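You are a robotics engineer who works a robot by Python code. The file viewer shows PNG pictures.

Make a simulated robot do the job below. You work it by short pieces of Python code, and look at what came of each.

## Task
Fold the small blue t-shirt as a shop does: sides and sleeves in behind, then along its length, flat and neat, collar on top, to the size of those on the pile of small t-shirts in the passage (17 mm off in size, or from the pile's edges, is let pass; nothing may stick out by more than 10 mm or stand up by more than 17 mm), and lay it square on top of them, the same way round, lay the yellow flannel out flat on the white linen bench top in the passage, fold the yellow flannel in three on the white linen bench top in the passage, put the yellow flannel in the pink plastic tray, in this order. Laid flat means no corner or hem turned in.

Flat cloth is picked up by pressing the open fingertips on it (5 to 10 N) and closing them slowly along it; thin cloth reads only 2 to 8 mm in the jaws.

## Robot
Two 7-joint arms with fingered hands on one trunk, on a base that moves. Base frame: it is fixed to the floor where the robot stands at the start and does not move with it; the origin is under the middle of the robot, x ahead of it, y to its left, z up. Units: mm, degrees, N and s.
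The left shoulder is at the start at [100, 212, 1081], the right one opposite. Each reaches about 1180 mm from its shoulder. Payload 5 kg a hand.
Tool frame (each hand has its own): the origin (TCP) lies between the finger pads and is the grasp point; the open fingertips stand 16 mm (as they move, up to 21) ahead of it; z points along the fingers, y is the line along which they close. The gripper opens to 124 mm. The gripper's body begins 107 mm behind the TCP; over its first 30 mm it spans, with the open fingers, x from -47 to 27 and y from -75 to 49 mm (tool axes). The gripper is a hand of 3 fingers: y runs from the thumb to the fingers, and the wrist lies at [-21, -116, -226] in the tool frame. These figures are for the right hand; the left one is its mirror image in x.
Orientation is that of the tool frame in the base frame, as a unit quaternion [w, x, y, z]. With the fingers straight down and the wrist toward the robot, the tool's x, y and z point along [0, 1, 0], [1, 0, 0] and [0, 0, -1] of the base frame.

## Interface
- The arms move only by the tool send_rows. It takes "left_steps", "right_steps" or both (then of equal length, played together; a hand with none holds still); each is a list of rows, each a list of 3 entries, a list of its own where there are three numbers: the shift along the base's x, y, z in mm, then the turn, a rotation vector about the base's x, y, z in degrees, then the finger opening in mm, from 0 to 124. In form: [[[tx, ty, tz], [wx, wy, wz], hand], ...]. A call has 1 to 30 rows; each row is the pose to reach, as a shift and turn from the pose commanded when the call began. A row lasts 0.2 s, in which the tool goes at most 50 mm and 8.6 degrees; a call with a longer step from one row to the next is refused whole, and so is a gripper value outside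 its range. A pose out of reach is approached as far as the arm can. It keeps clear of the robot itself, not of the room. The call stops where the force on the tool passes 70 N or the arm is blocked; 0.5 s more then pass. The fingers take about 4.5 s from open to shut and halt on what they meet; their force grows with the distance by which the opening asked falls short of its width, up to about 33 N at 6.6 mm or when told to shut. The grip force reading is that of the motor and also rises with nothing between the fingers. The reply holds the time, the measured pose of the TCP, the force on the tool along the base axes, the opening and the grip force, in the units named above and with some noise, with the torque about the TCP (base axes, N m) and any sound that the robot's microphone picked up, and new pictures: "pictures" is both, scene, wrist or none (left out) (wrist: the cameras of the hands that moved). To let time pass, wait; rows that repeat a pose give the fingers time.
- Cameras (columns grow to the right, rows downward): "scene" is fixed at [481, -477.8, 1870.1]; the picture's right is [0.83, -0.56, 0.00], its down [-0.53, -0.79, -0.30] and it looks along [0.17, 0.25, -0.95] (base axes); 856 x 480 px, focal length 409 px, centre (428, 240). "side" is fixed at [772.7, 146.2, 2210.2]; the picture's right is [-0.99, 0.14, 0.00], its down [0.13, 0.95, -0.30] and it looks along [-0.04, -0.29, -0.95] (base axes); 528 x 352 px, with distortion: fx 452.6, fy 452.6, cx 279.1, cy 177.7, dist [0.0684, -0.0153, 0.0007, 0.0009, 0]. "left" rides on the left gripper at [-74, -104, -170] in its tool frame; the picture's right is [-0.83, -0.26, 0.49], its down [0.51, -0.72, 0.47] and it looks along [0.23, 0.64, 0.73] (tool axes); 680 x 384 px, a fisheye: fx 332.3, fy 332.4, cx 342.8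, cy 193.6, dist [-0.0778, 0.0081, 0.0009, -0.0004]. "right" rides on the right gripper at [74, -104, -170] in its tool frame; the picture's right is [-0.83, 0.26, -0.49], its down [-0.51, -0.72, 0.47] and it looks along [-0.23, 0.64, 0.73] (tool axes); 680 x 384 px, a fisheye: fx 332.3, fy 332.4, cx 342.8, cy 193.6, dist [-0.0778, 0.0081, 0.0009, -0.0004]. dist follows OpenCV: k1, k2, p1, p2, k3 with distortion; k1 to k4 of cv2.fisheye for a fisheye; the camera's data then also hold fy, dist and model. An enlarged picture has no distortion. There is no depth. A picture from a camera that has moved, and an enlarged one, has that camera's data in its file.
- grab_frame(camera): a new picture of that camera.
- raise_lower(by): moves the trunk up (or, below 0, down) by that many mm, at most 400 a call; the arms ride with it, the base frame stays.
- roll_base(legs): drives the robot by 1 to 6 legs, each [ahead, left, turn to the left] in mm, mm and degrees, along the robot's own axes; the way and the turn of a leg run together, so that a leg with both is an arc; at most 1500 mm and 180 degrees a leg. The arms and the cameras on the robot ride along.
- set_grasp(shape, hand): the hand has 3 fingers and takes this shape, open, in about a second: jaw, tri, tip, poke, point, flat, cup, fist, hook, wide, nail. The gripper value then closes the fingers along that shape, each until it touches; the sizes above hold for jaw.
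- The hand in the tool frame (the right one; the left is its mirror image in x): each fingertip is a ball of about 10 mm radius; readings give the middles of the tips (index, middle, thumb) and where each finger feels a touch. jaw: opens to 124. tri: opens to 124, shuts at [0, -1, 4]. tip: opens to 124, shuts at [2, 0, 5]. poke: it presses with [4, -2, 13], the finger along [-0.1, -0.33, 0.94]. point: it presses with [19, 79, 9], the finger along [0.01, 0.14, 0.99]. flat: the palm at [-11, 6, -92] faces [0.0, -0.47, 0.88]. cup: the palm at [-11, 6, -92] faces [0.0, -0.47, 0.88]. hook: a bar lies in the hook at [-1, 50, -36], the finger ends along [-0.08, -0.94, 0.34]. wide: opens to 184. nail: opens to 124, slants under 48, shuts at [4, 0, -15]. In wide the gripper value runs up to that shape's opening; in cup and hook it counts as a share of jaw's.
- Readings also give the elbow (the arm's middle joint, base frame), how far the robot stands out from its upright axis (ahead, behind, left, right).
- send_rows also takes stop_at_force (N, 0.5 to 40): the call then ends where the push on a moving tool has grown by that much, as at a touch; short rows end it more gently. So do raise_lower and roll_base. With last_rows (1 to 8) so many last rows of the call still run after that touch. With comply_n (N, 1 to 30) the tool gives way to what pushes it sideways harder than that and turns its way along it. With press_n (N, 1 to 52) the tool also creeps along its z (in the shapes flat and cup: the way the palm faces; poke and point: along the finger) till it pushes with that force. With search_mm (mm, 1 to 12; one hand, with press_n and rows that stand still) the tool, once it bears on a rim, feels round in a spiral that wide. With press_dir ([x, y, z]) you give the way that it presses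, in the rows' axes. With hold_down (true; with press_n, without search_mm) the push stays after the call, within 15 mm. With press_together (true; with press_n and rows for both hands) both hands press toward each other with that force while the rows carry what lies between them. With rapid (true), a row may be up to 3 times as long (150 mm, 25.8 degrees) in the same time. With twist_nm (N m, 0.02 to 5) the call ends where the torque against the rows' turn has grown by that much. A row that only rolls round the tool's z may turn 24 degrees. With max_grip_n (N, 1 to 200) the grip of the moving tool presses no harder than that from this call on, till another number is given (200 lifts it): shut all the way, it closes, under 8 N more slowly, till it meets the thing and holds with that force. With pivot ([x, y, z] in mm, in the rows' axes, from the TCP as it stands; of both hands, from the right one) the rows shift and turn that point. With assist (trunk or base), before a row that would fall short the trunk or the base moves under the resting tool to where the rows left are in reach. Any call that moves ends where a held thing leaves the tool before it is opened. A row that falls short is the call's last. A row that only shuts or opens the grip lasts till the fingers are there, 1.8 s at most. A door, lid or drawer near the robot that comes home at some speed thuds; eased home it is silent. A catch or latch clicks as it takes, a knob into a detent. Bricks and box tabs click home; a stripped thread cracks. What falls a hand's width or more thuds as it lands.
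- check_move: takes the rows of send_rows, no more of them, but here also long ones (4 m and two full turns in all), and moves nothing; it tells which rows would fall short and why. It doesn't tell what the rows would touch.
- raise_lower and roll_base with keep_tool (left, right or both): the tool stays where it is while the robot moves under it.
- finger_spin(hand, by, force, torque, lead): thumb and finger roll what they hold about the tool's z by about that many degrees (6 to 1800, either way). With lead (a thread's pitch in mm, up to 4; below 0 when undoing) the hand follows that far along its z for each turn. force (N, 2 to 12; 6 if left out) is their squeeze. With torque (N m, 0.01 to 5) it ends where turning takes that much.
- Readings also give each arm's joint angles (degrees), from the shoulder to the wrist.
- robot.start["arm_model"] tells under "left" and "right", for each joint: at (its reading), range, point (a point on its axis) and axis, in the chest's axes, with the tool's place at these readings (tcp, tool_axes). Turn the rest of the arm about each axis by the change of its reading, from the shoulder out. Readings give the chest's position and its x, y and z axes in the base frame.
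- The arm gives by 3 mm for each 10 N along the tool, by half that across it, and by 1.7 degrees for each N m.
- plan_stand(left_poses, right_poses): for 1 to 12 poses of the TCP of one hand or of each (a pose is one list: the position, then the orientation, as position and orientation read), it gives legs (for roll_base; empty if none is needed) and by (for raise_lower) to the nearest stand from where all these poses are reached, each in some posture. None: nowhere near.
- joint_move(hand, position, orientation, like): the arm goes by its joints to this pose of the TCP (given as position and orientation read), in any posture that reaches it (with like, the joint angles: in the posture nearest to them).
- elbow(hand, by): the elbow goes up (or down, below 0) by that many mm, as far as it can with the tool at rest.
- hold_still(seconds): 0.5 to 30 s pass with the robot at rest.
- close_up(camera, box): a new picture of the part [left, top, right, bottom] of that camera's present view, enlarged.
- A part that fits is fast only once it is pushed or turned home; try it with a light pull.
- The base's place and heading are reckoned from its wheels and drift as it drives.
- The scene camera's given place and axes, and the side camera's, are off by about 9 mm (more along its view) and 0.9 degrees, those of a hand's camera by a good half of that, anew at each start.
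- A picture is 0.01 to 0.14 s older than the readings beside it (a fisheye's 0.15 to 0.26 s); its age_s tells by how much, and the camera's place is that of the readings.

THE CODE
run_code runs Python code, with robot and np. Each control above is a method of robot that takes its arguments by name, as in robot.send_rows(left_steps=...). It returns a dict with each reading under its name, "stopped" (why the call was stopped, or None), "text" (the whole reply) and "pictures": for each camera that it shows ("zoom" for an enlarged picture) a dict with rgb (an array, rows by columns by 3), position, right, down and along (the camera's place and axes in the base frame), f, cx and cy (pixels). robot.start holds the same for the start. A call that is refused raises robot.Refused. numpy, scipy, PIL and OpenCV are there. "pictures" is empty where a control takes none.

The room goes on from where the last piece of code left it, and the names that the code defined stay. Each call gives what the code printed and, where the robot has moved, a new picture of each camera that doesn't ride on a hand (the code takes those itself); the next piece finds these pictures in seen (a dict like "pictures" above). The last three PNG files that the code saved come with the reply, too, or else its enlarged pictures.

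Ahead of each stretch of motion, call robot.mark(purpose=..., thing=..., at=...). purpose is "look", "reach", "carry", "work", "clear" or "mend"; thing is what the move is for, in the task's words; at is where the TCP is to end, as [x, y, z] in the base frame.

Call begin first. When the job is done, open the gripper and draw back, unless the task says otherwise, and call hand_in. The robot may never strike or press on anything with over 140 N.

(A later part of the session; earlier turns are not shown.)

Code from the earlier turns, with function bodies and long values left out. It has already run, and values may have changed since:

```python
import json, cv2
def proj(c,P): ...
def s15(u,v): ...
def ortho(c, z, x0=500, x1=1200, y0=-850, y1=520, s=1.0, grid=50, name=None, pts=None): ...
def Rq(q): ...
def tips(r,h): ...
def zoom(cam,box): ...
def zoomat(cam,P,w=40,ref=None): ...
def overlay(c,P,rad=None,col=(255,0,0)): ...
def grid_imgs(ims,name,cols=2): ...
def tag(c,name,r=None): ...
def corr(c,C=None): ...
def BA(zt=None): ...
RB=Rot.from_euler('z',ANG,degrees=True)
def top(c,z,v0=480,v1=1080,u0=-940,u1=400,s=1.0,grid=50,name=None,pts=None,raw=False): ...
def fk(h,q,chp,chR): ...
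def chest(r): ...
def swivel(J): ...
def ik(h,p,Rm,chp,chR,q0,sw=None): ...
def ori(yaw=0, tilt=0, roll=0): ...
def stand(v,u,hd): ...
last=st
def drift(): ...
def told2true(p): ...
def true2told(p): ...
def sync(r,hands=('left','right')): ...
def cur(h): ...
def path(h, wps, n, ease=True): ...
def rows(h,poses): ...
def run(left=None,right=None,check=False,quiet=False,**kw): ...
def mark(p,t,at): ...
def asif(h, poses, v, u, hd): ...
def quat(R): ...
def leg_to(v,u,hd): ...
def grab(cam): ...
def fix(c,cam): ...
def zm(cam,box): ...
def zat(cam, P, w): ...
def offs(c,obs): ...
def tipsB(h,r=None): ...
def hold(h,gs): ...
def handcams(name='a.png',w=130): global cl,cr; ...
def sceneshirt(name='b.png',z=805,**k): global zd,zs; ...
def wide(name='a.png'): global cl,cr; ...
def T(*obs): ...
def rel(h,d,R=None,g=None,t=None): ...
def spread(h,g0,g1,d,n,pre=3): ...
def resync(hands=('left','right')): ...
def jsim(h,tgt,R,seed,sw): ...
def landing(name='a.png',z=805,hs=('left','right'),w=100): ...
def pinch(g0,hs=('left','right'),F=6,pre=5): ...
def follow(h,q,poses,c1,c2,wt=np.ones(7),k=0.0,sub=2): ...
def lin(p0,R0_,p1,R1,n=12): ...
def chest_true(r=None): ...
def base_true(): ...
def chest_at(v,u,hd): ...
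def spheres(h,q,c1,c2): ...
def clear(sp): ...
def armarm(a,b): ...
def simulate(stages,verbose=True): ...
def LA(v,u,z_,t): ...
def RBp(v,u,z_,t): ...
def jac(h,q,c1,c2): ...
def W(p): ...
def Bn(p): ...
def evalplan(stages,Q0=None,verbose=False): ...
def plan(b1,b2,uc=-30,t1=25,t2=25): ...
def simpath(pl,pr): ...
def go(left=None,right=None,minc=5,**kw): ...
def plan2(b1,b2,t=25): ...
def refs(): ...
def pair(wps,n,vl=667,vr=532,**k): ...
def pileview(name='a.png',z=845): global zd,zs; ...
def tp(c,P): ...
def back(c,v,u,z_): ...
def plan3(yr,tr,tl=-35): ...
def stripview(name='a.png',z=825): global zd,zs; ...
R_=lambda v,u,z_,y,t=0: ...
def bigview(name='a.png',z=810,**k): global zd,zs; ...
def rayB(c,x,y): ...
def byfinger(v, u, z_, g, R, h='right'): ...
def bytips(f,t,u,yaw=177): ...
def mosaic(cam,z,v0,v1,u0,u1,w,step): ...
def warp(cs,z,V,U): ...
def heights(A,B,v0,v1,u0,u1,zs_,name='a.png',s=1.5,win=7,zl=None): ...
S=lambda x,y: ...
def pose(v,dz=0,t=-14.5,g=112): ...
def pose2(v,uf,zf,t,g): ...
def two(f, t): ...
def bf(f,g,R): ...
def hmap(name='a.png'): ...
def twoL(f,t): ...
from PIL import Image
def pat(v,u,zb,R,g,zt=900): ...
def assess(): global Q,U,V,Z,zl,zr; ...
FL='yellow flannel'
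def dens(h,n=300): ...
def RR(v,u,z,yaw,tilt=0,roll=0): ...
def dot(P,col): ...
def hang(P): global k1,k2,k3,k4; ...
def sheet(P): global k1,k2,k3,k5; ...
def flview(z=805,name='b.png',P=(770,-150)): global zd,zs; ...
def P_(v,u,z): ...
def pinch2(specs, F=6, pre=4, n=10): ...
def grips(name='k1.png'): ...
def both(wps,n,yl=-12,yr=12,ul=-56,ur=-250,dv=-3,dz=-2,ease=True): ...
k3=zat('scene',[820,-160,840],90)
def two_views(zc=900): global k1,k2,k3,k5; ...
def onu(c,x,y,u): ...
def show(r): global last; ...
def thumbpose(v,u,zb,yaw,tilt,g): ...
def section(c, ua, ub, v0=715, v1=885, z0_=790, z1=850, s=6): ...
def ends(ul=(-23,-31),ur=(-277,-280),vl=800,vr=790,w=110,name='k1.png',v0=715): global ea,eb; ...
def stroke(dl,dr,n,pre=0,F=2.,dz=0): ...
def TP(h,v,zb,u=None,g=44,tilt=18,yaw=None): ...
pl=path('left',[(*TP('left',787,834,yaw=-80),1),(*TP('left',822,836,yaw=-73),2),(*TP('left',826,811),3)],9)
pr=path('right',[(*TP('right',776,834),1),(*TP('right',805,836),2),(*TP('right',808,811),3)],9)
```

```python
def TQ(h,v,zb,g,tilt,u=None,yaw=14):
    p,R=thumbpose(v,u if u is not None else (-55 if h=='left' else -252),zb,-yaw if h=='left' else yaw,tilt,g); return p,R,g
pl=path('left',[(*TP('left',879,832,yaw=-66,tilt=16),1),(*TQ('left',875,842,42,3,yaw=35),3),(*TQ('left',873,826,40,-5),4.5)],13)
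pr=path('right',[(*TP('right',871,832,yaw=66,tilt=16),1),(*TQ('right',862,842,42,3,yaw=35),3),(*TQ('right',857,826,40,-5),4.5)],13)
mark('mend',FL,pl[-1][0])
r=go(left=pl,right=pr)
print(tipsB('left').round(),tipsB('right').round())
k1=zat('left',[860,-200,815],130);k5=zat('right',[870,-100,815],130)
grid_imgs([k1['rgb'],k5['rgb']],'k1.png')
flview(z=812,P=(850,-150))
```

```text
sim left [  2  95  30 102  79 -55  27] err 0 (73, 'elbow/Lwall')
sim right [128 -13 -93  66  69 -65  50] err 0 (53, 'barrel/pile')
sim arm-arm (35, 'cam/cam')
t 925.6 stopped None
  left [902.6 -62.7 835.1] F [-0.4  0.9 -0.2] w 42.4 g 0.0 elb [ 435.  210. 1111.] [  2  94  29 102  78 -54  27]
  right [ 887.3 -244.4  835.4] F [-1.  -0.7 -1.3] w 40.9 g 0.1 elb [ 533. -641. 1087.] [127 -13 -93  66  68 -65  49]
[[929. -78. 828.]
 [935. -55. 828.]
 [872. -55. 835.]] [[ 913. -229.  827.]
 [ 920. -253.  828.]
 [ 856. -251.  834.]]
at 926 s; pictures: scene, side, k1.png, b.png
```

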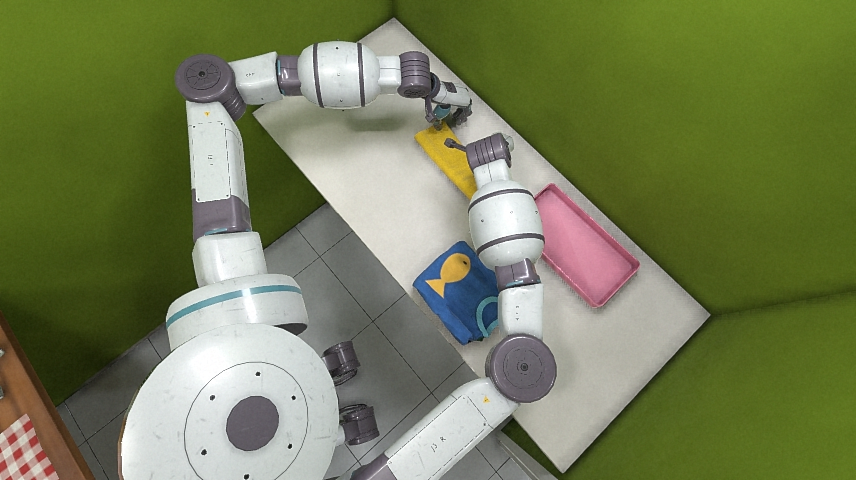

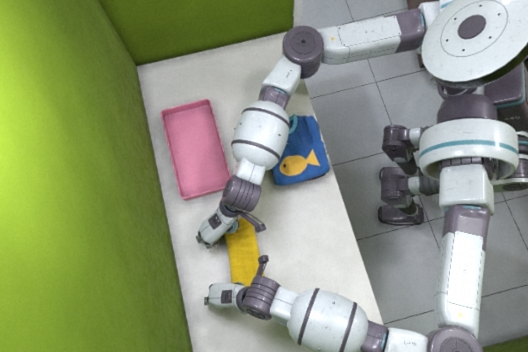

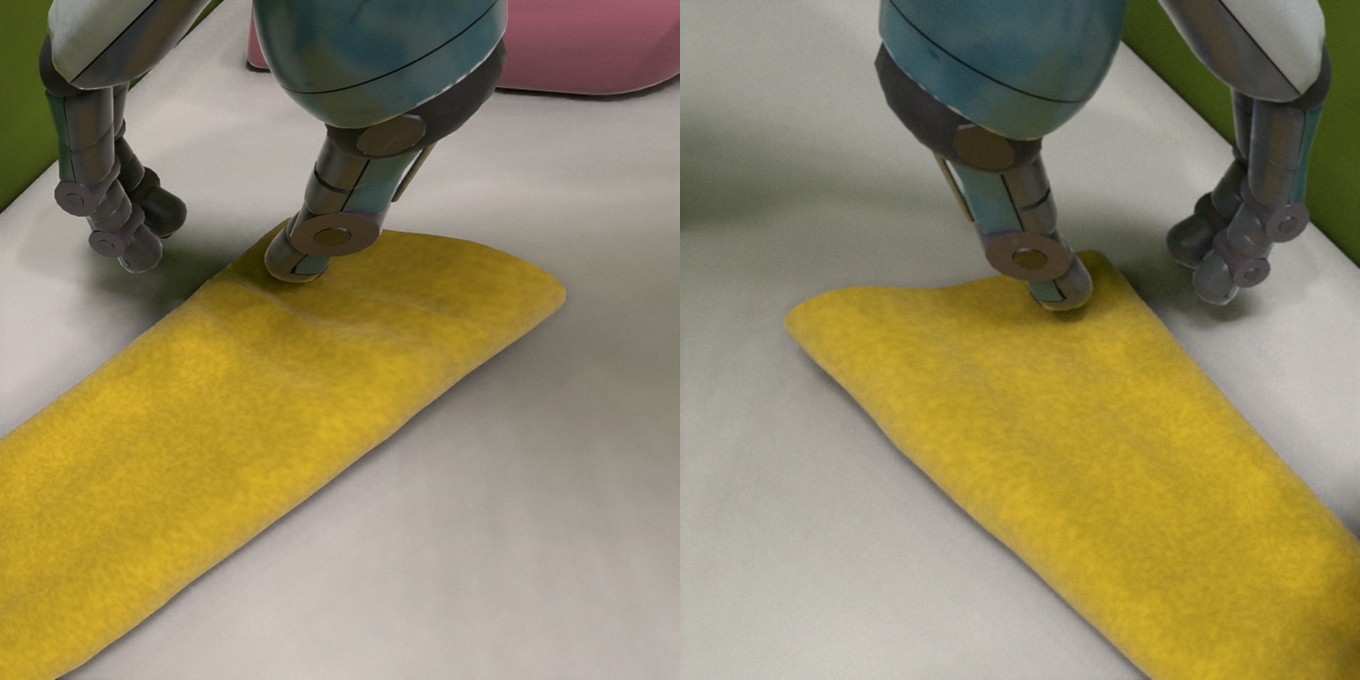

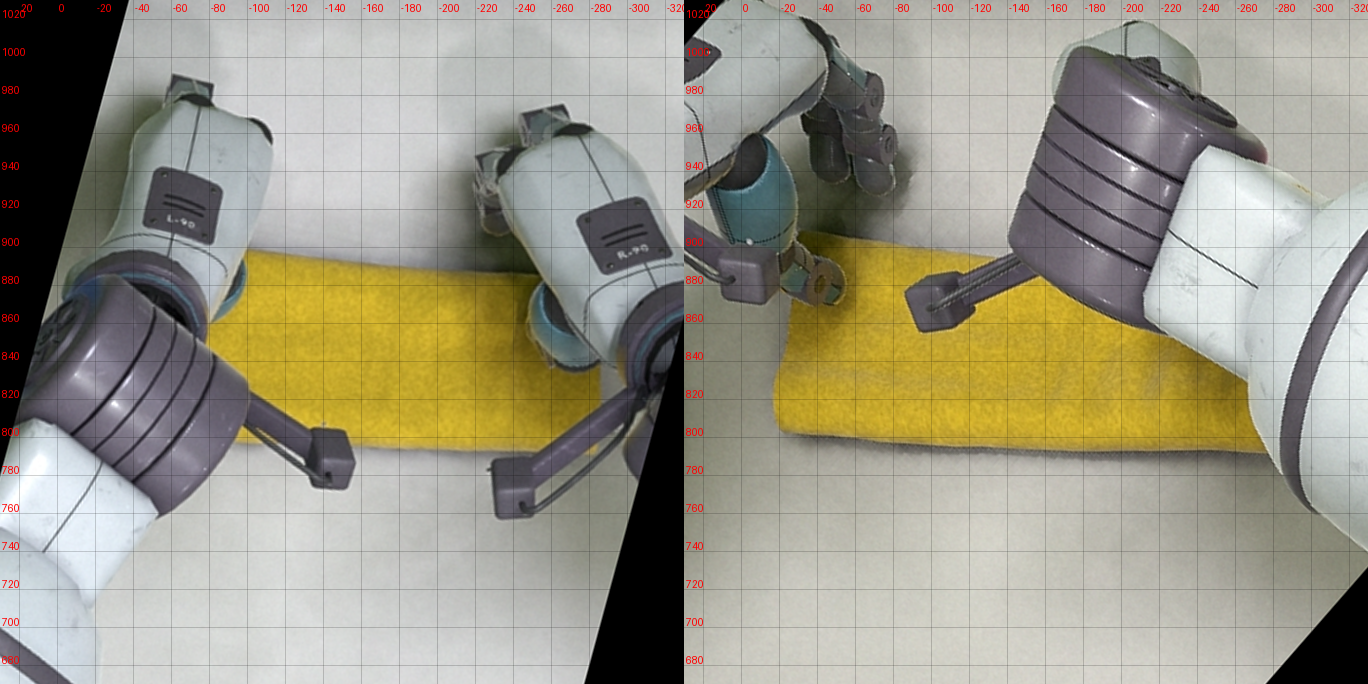

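```python
a={};spec={}
for h in('left','right'):
    p,R,g=cur(h); a[h]=[(p+[0,0,-12*k/3],R,40.) for k in(1,2,3)]
mark('mend',FL,a['left'][-1][0]+[-19,0,-5])
r=run(**a,quiet=True)
for h in('left','right'):
    p,R,g=cur(h); y=RB.inv().apply(R.apply([0,1,0])); y[2]=0
    spec[h]=(p,R,40.,-y*19)
r=pinch2(spec,F=5,pre=3,n=8)
print(tipsB('left').round(),tipsB('right').round())
grips()
```

```text
t 929.7 stopped None
  left [883.7 -58.1 817.1] F [0.5 1.6 6.5] w 4.4 g 33.0 elb [ 420.  218. 1086.] [  3  91  28 104  75 -56  28]
  right [ 867.4 -247.7  816.2] F [0.3 2.5 4.5] w 5.7 g 32.9 elb [ 532. -658. 1075.] [126 -11 -94  71  65 -66  53]
   left_touch [[-14.8, 12.9, 16.4], None, None]
   right_touch [[7.0, 14.5, 16.4], None, None]
[[889. -78. 812.]
 [894. -44. 814.]
 [877. -62. 816.]] [[ 879. -241.  810.]
 [ 879. -261.  813.]
 [ 862. -251.  817.]]
at 930 s; pictures: scene, side, k1.png
```

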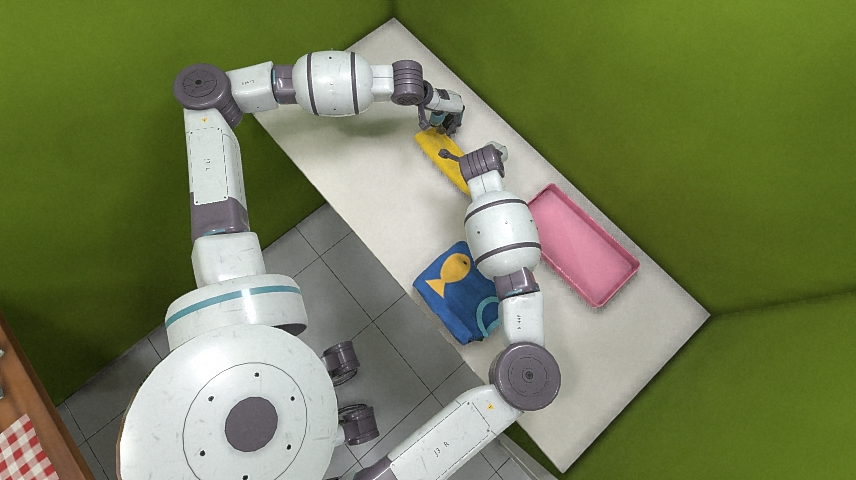

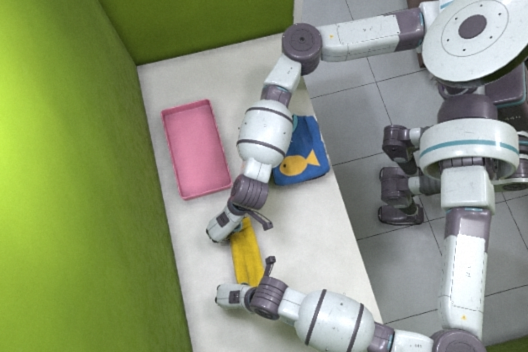

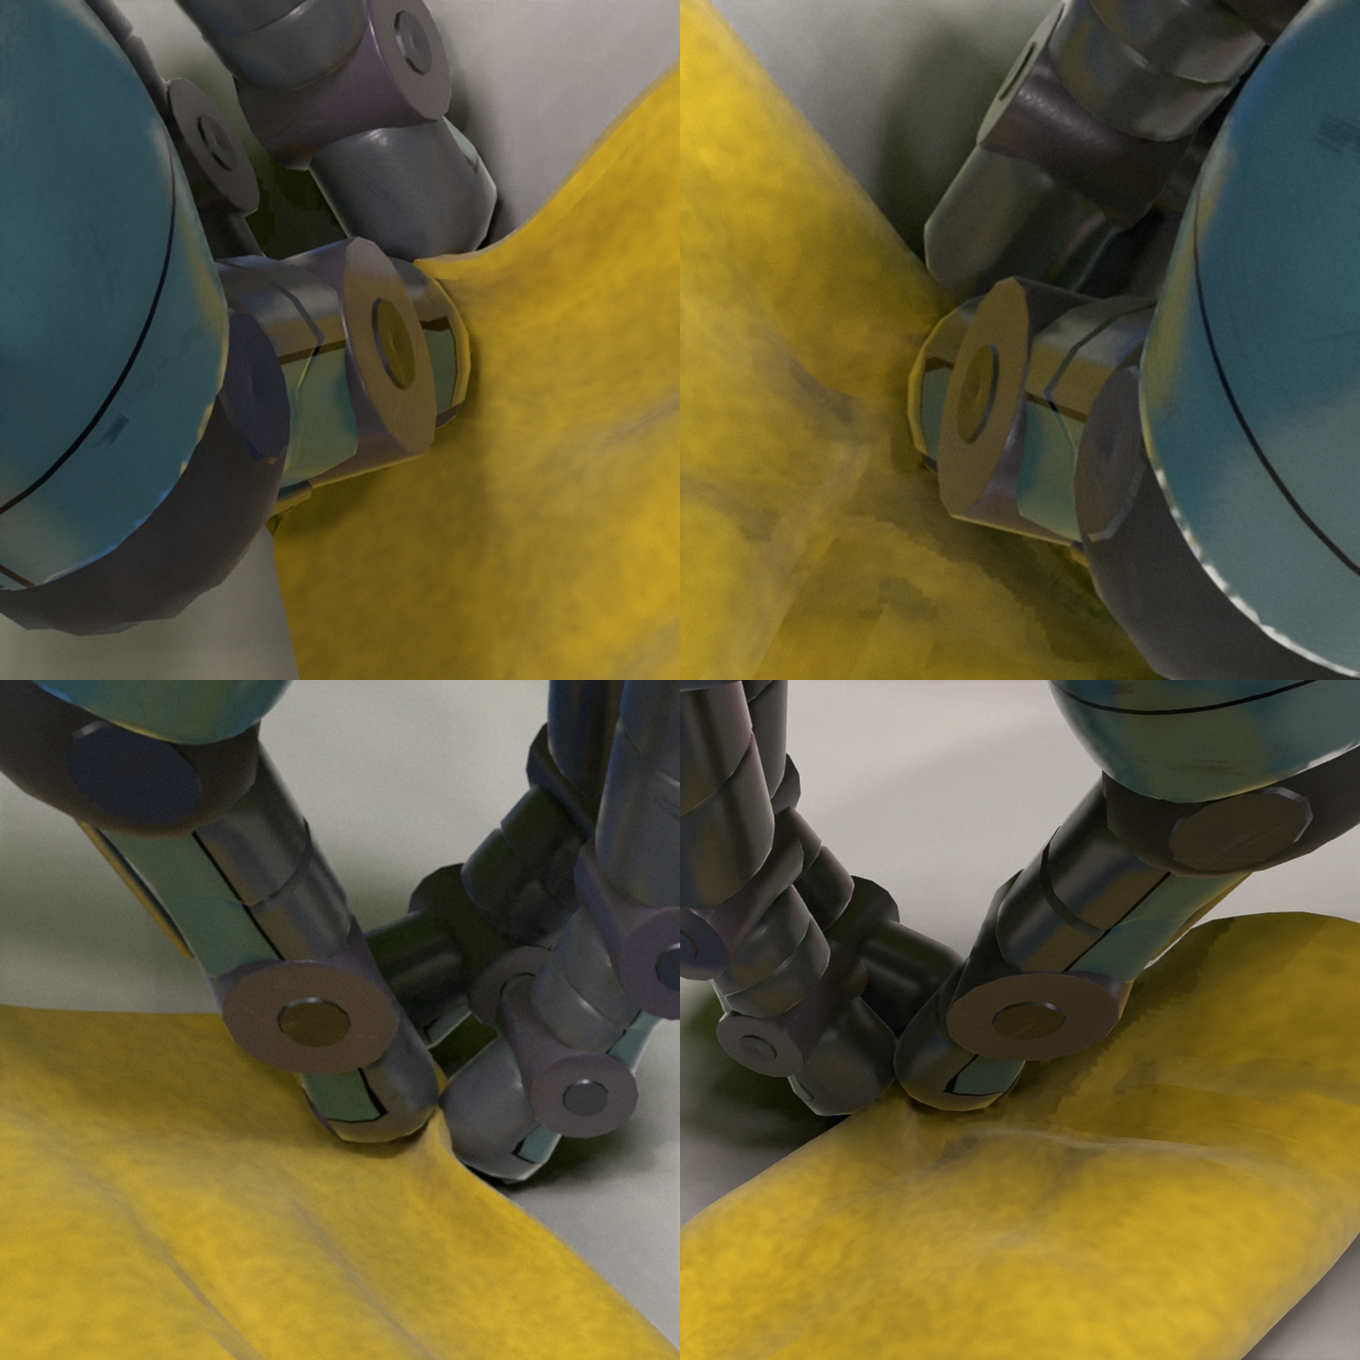

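```python
k1=zat('left',[850,-200,815],130);k5=zat('right',[860,-100,815],130)
grid_imgs([k1['rgb'],k5['rgb']],'k1.png')
flview(z=812,P=(850,-150))
print(last['left_fingertips'],last['right_fingertips'])
```

```text
[[-17.8, 10.2, 4.3], [16.2, 6.7, 2.1], [-5.6, -5.3, 1.5]] [[3.3, 13.4, 5.1], [-15.4, 8.5, 3.0], [-1.4, -6.3, 0.2]]
at 930 s; pictures: k1.png, b.png
```

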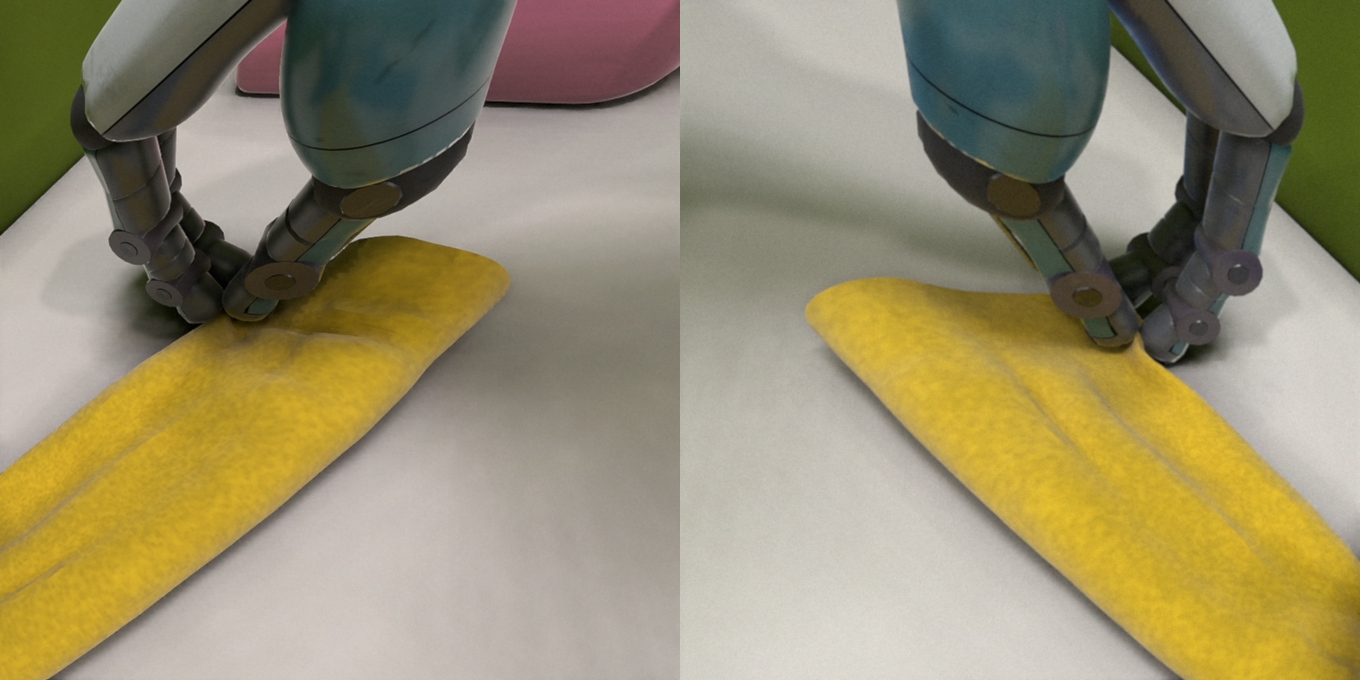

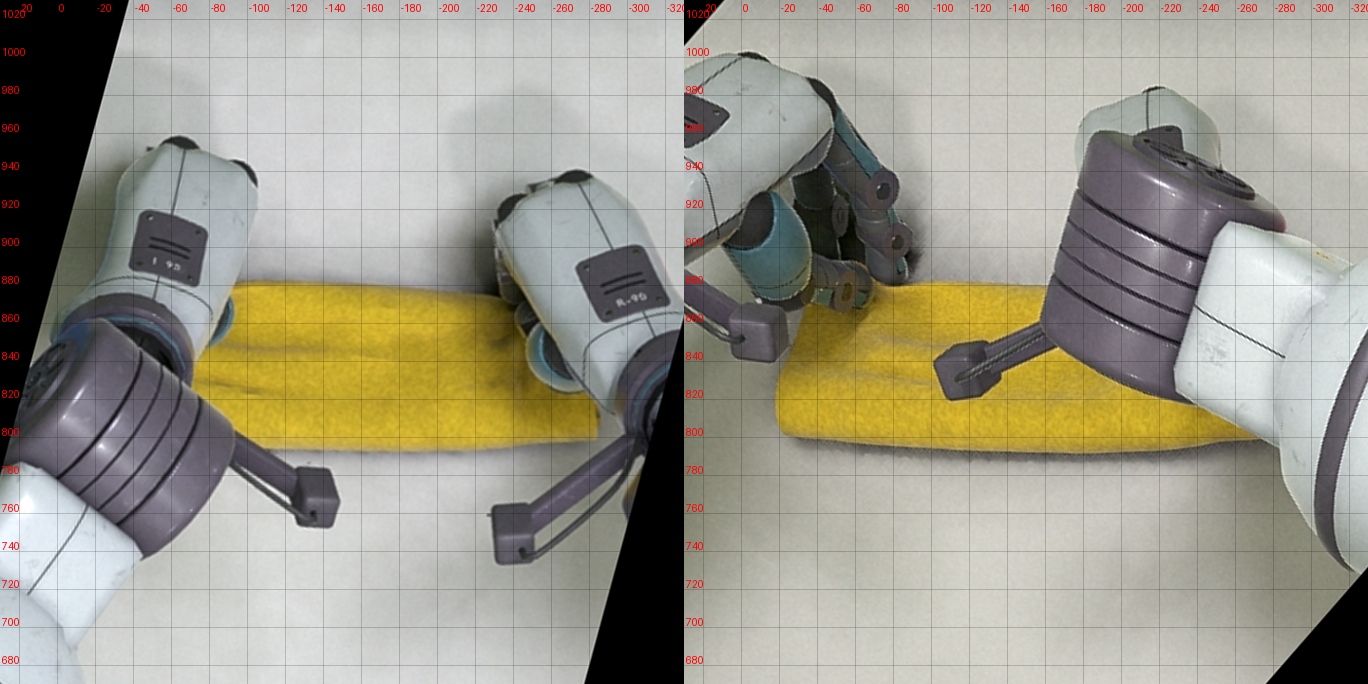

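```python
a={}
for h in('left','right'):
    p,R,g=cur(h); a[h]=[(p+[-4*k/4,0,26*k/4],R,0.) for k in range(1,5)]
mark('mend',FL,a['left'][-1][0])
r=run(**a)
grips()
flview(z=812,P=(850,-150))
```

```text
t 931.0 stopped None
  left [879.2 -58.  838.4] F [-0.7 -0.2 -0.2] w 1.5 g 33.0 elb [ 415.  220. 1079.] [  5  90  30 105  76 -60  27]
  right [ 863.2 -249.1  838.2] F [-0.5  0.6 -1.7] w 0.0 g 32.5 elb [ 532. -661. 1086.] [127 -11 -92  72  66 -67  53]
at 931 s; pictures: scene, side, k1.png, b.png
```

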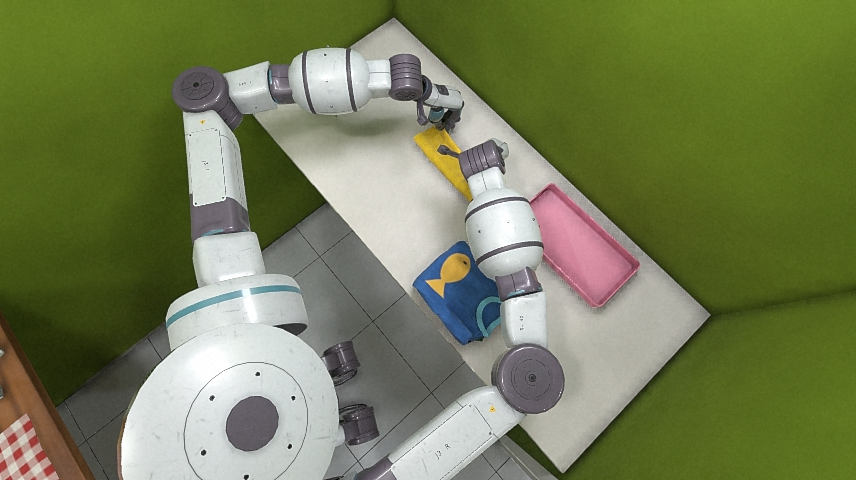

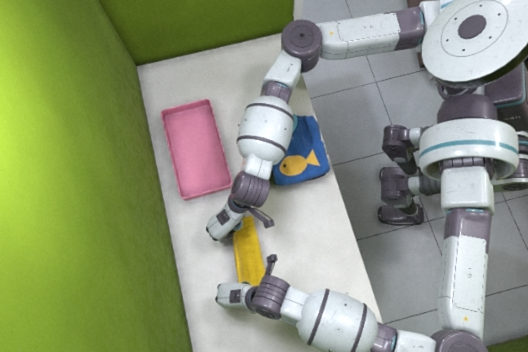

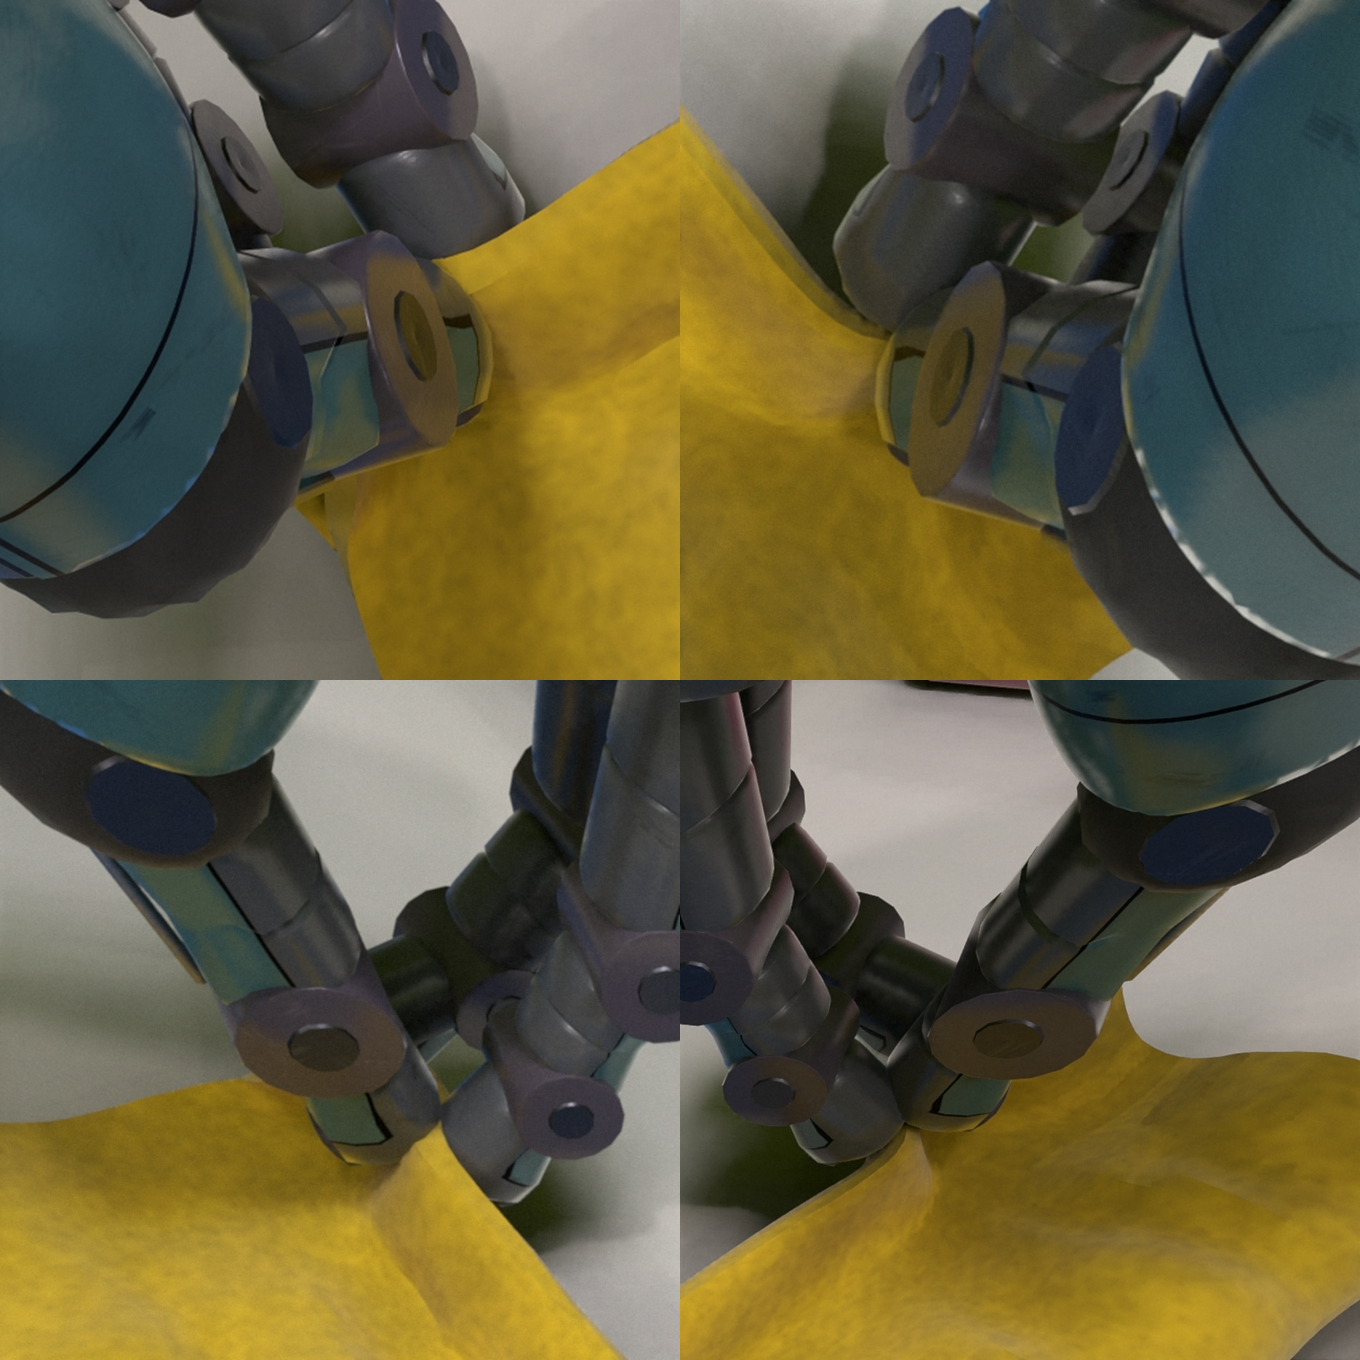

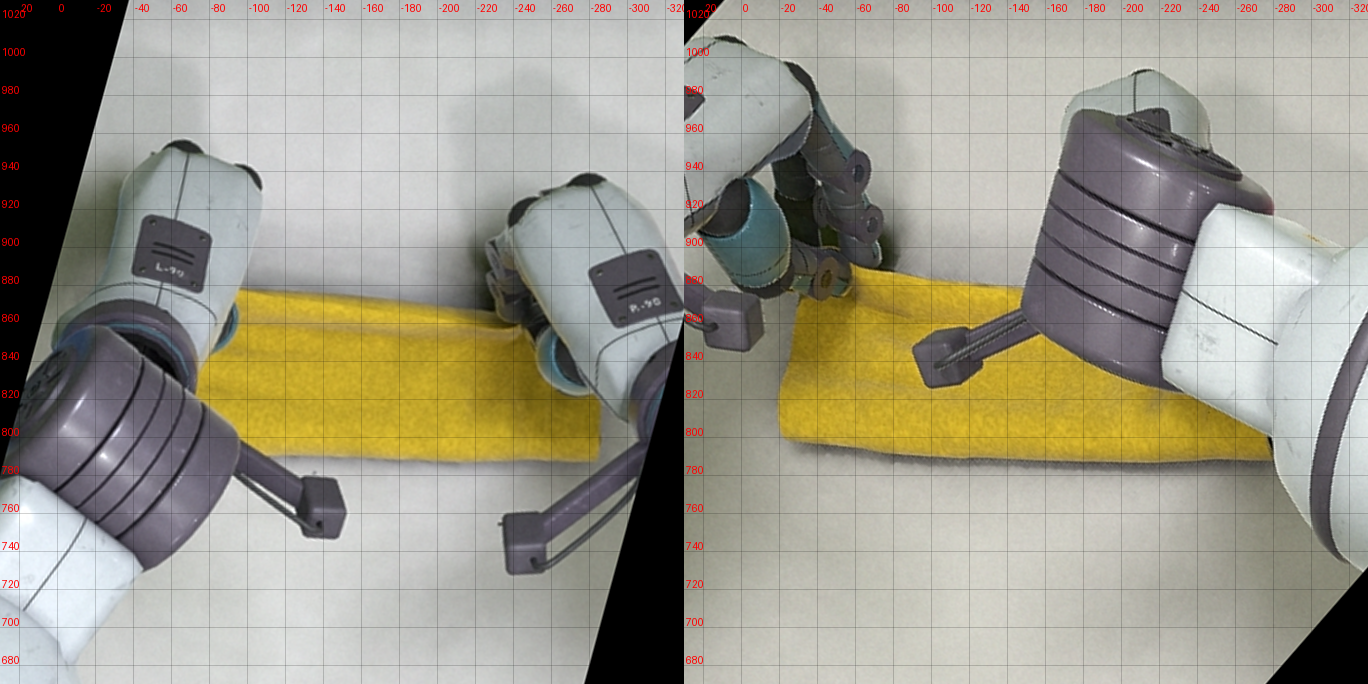

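```python
pl=path('left',[([835,-58,900],ori(-14,-5),0,1),([790,-58,968],ori(-14,-5),0,2)],10)
pr=path('right',[([828,-249.5,900],ori(14,-5),0,1),([790,-249.5,968],ori(14,-5),0,2)],10)
mark('mend',FL,pl[-1][0])
r=go(left=pl,right=pr)
two_views(890)
```

```text
sim left [ 14  80  46 117  77 -86  26] err 0 (65, 'elbow/Lwall')
sim right [135  -6 -85  85  72 -77  58] err 0 (103, 'knuck/bench')
sim arm-arm (42, 'cam/cam')
t 933.5 stopped None
  left [789.3 -58.6 963.7] F [-0.4 -2.  -0.6] w 1.5 g 32.9 elb [ 380.  230. 1011.] [ 14  79  45 117  76 -86  25]
  right [ 790.3 -251.5  964.6] F [-1.   2.2 -1.8] w 0.0 g 33.3 elb [ 519. -696. 1162.] [136  -6 -86  85  72 -77  58]
at 934 s; pictures: scene, side, k1.png, k2.png, k3.png
```

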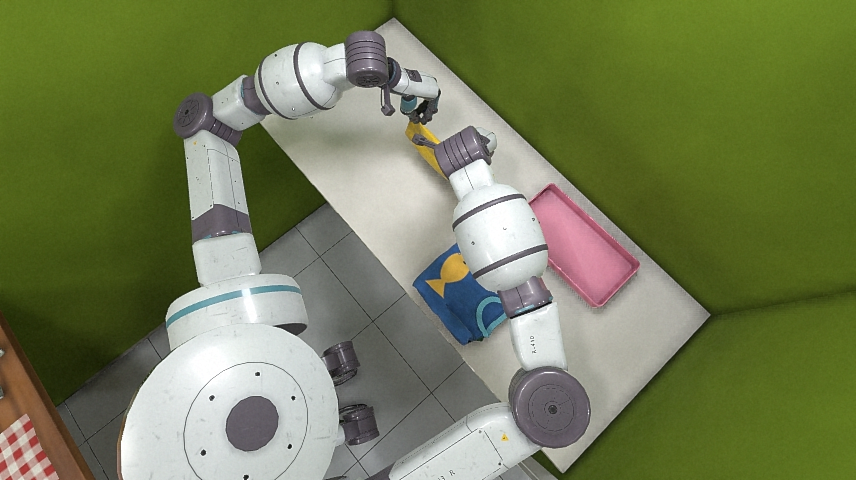

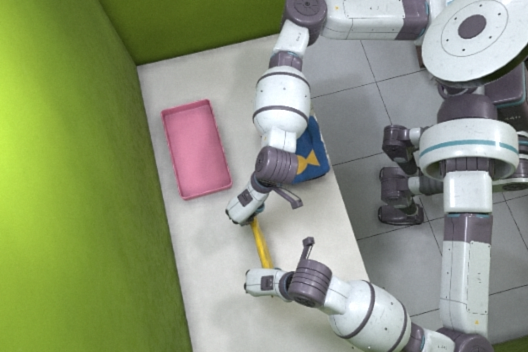

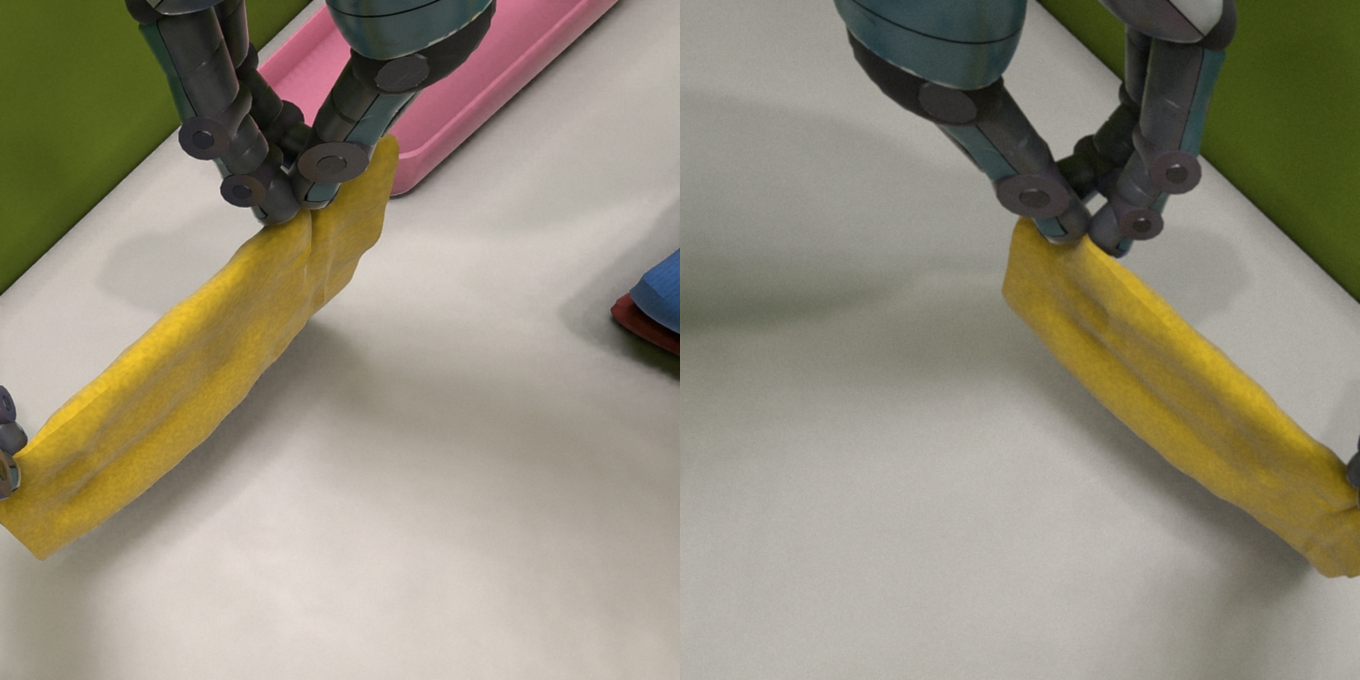

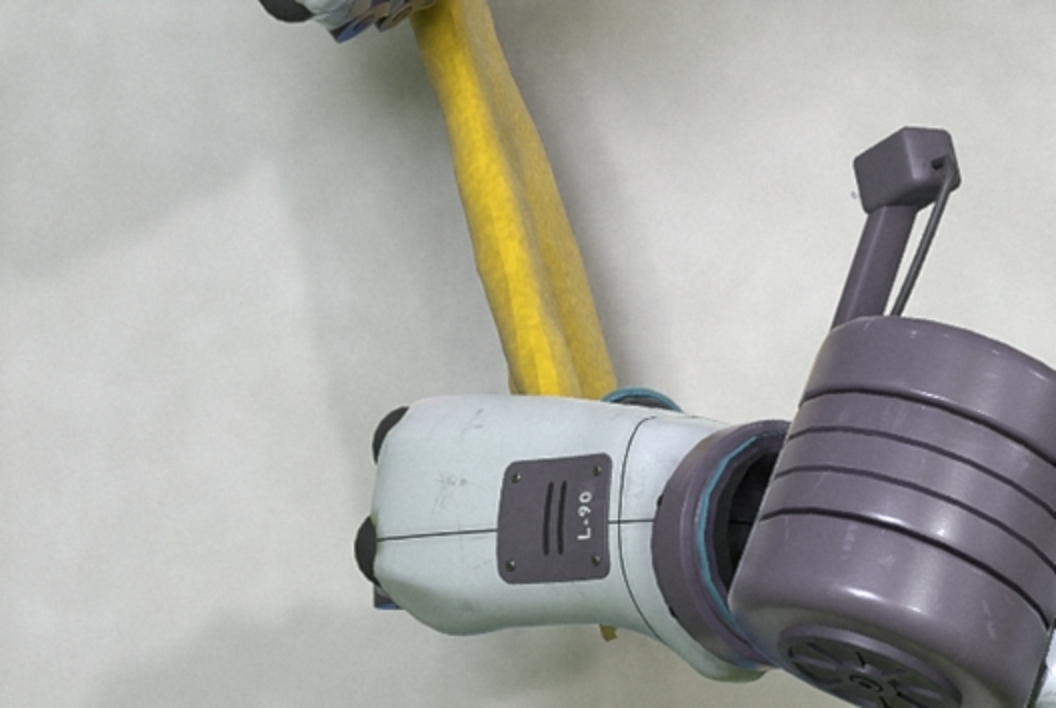

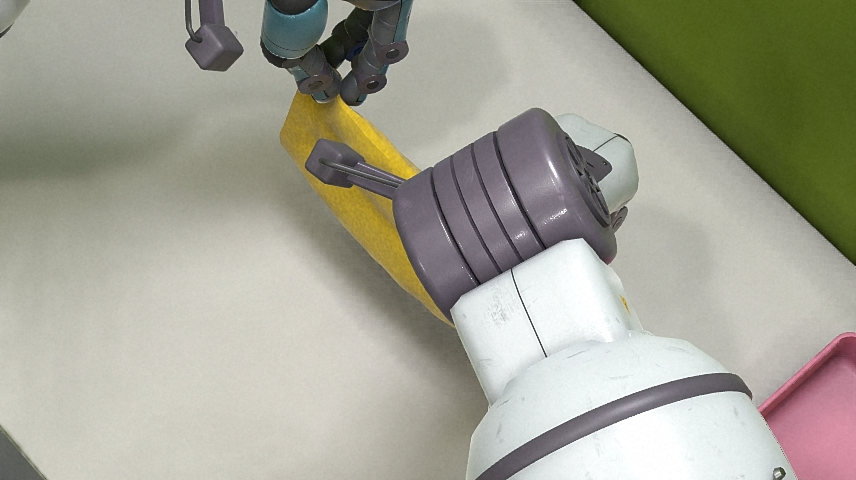

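```python
print('left low corner',T((k1,42,558),(k5,324,292),(k3,281,135)), T((k1,42,558),(k5,324,292)))
for x,y in[(398,145),(380,240),(360,258),(352,280),(318,312)]: print((x,y),onu(k1,x,y,-283))
kl=grab('left');kr=grab('right')
a=zat('left',[780,-260,860],70); b=zat('right',[780,-45,860],70); c=zat('left',[780,-60,860],70); d=zat('right',[780,-250,860],70)
grid_imgs([a['rgb'],b['rgb'],c['rgb'],d['rgb']],'k1.png')
flview(z=850,P=(790,-150))
```

```text
left low corner (array([760.1, -42.1, 909.6]), [1.0, 0.9, 0.1]) (array([760.2, -42.1, 909.6]), [1.0, 1.0])
(398, 145) [ 777.2 -283.   961.7]
(380, 240) [ 772.9 -283.   904.8]
(360, 258) [ 779.8 -283.   885.5]
(352, 280) [ 780.9 -283.   864.2]
(318, 312) [ 797.2 -283.   813.7]
at 935 s; pictures: k1.png, b.png
```

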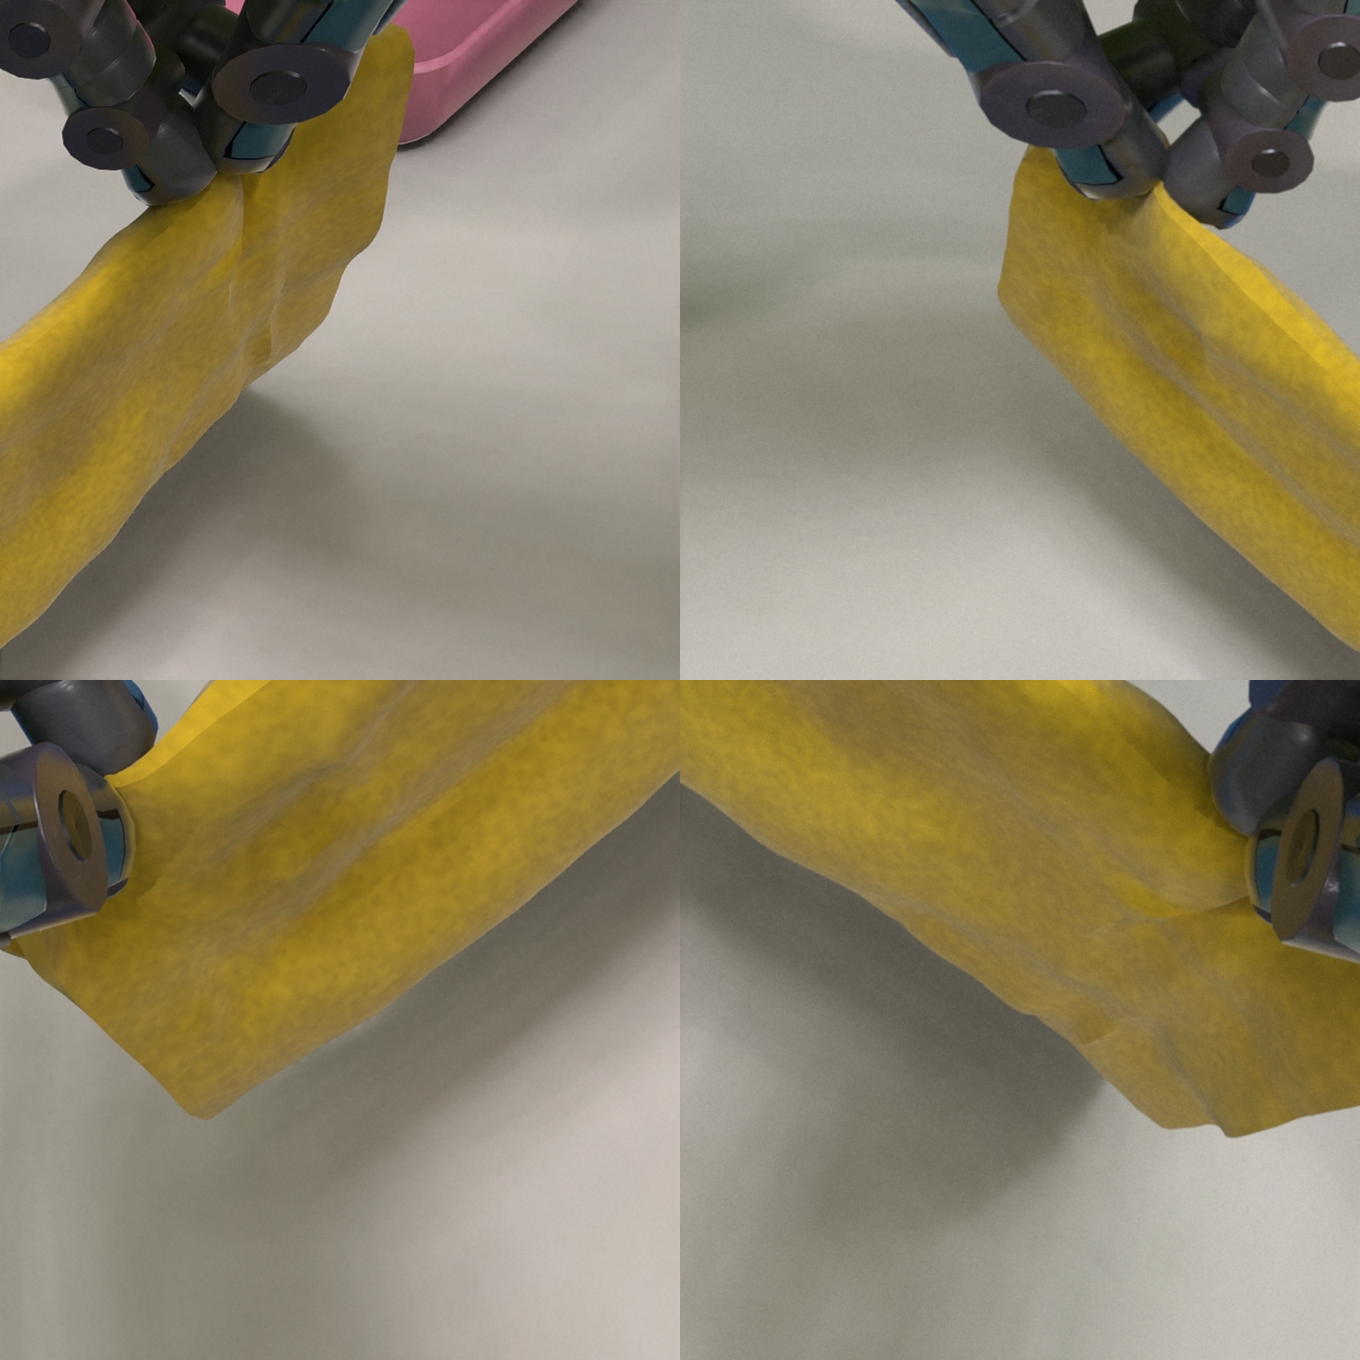

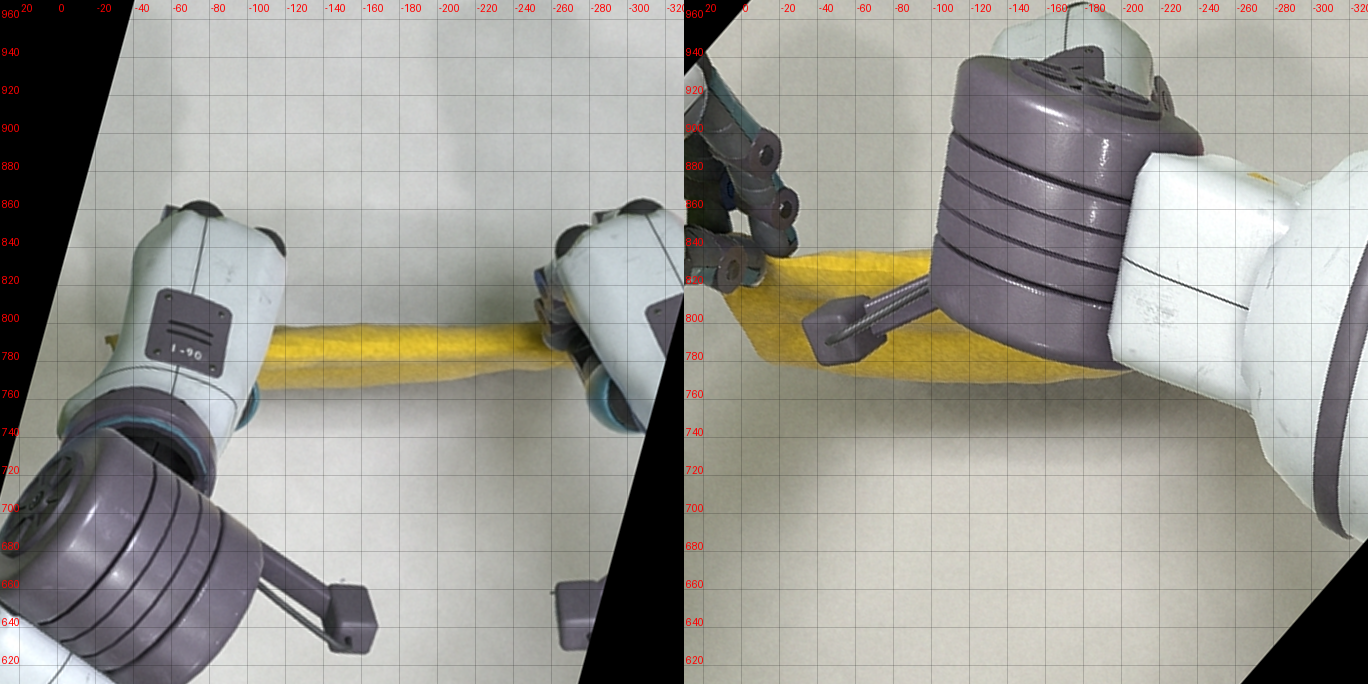

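```python
pl,pr=both([(815,953,-12,0,1),(865,938,-18,0,2.5)],6,yl=-14,yr=14,ul=-58.5,ur=-250.5,dv=0,dz=0)
mark('mend',FL,pl[-1][0])
r=go(left=pl,right=pr)
two_views(860)
flview(z=810,P=(830,-150))
```

```text
sim left [  6 100  35  98  92 -76  22] err 0 (66, 'elbow/Lwall')
sim right [133 -17 -85  55  82 -81  38] err 0 (103, 'knuck/back')
sim arm-arm (23, 'cam/cam')
t 936.5 stopped None
  left [865.2 -58.2 938.5] F [-0.7 -1.5 -0.5] w 1.3 g 33.8 elb [ 449.  196. 1153.] [  7  99  35  98  92 -76  21]
  right [ 864.8 -251.2  934.8] F [-1.   2.  -1.5] w 0.0 g 33.0 elb [ 532. -604. 1137.] [133 -17 -85  55  82 -81  38]
at 937 s; pictures: scene, side, k2.png, k3.png, b.png
```

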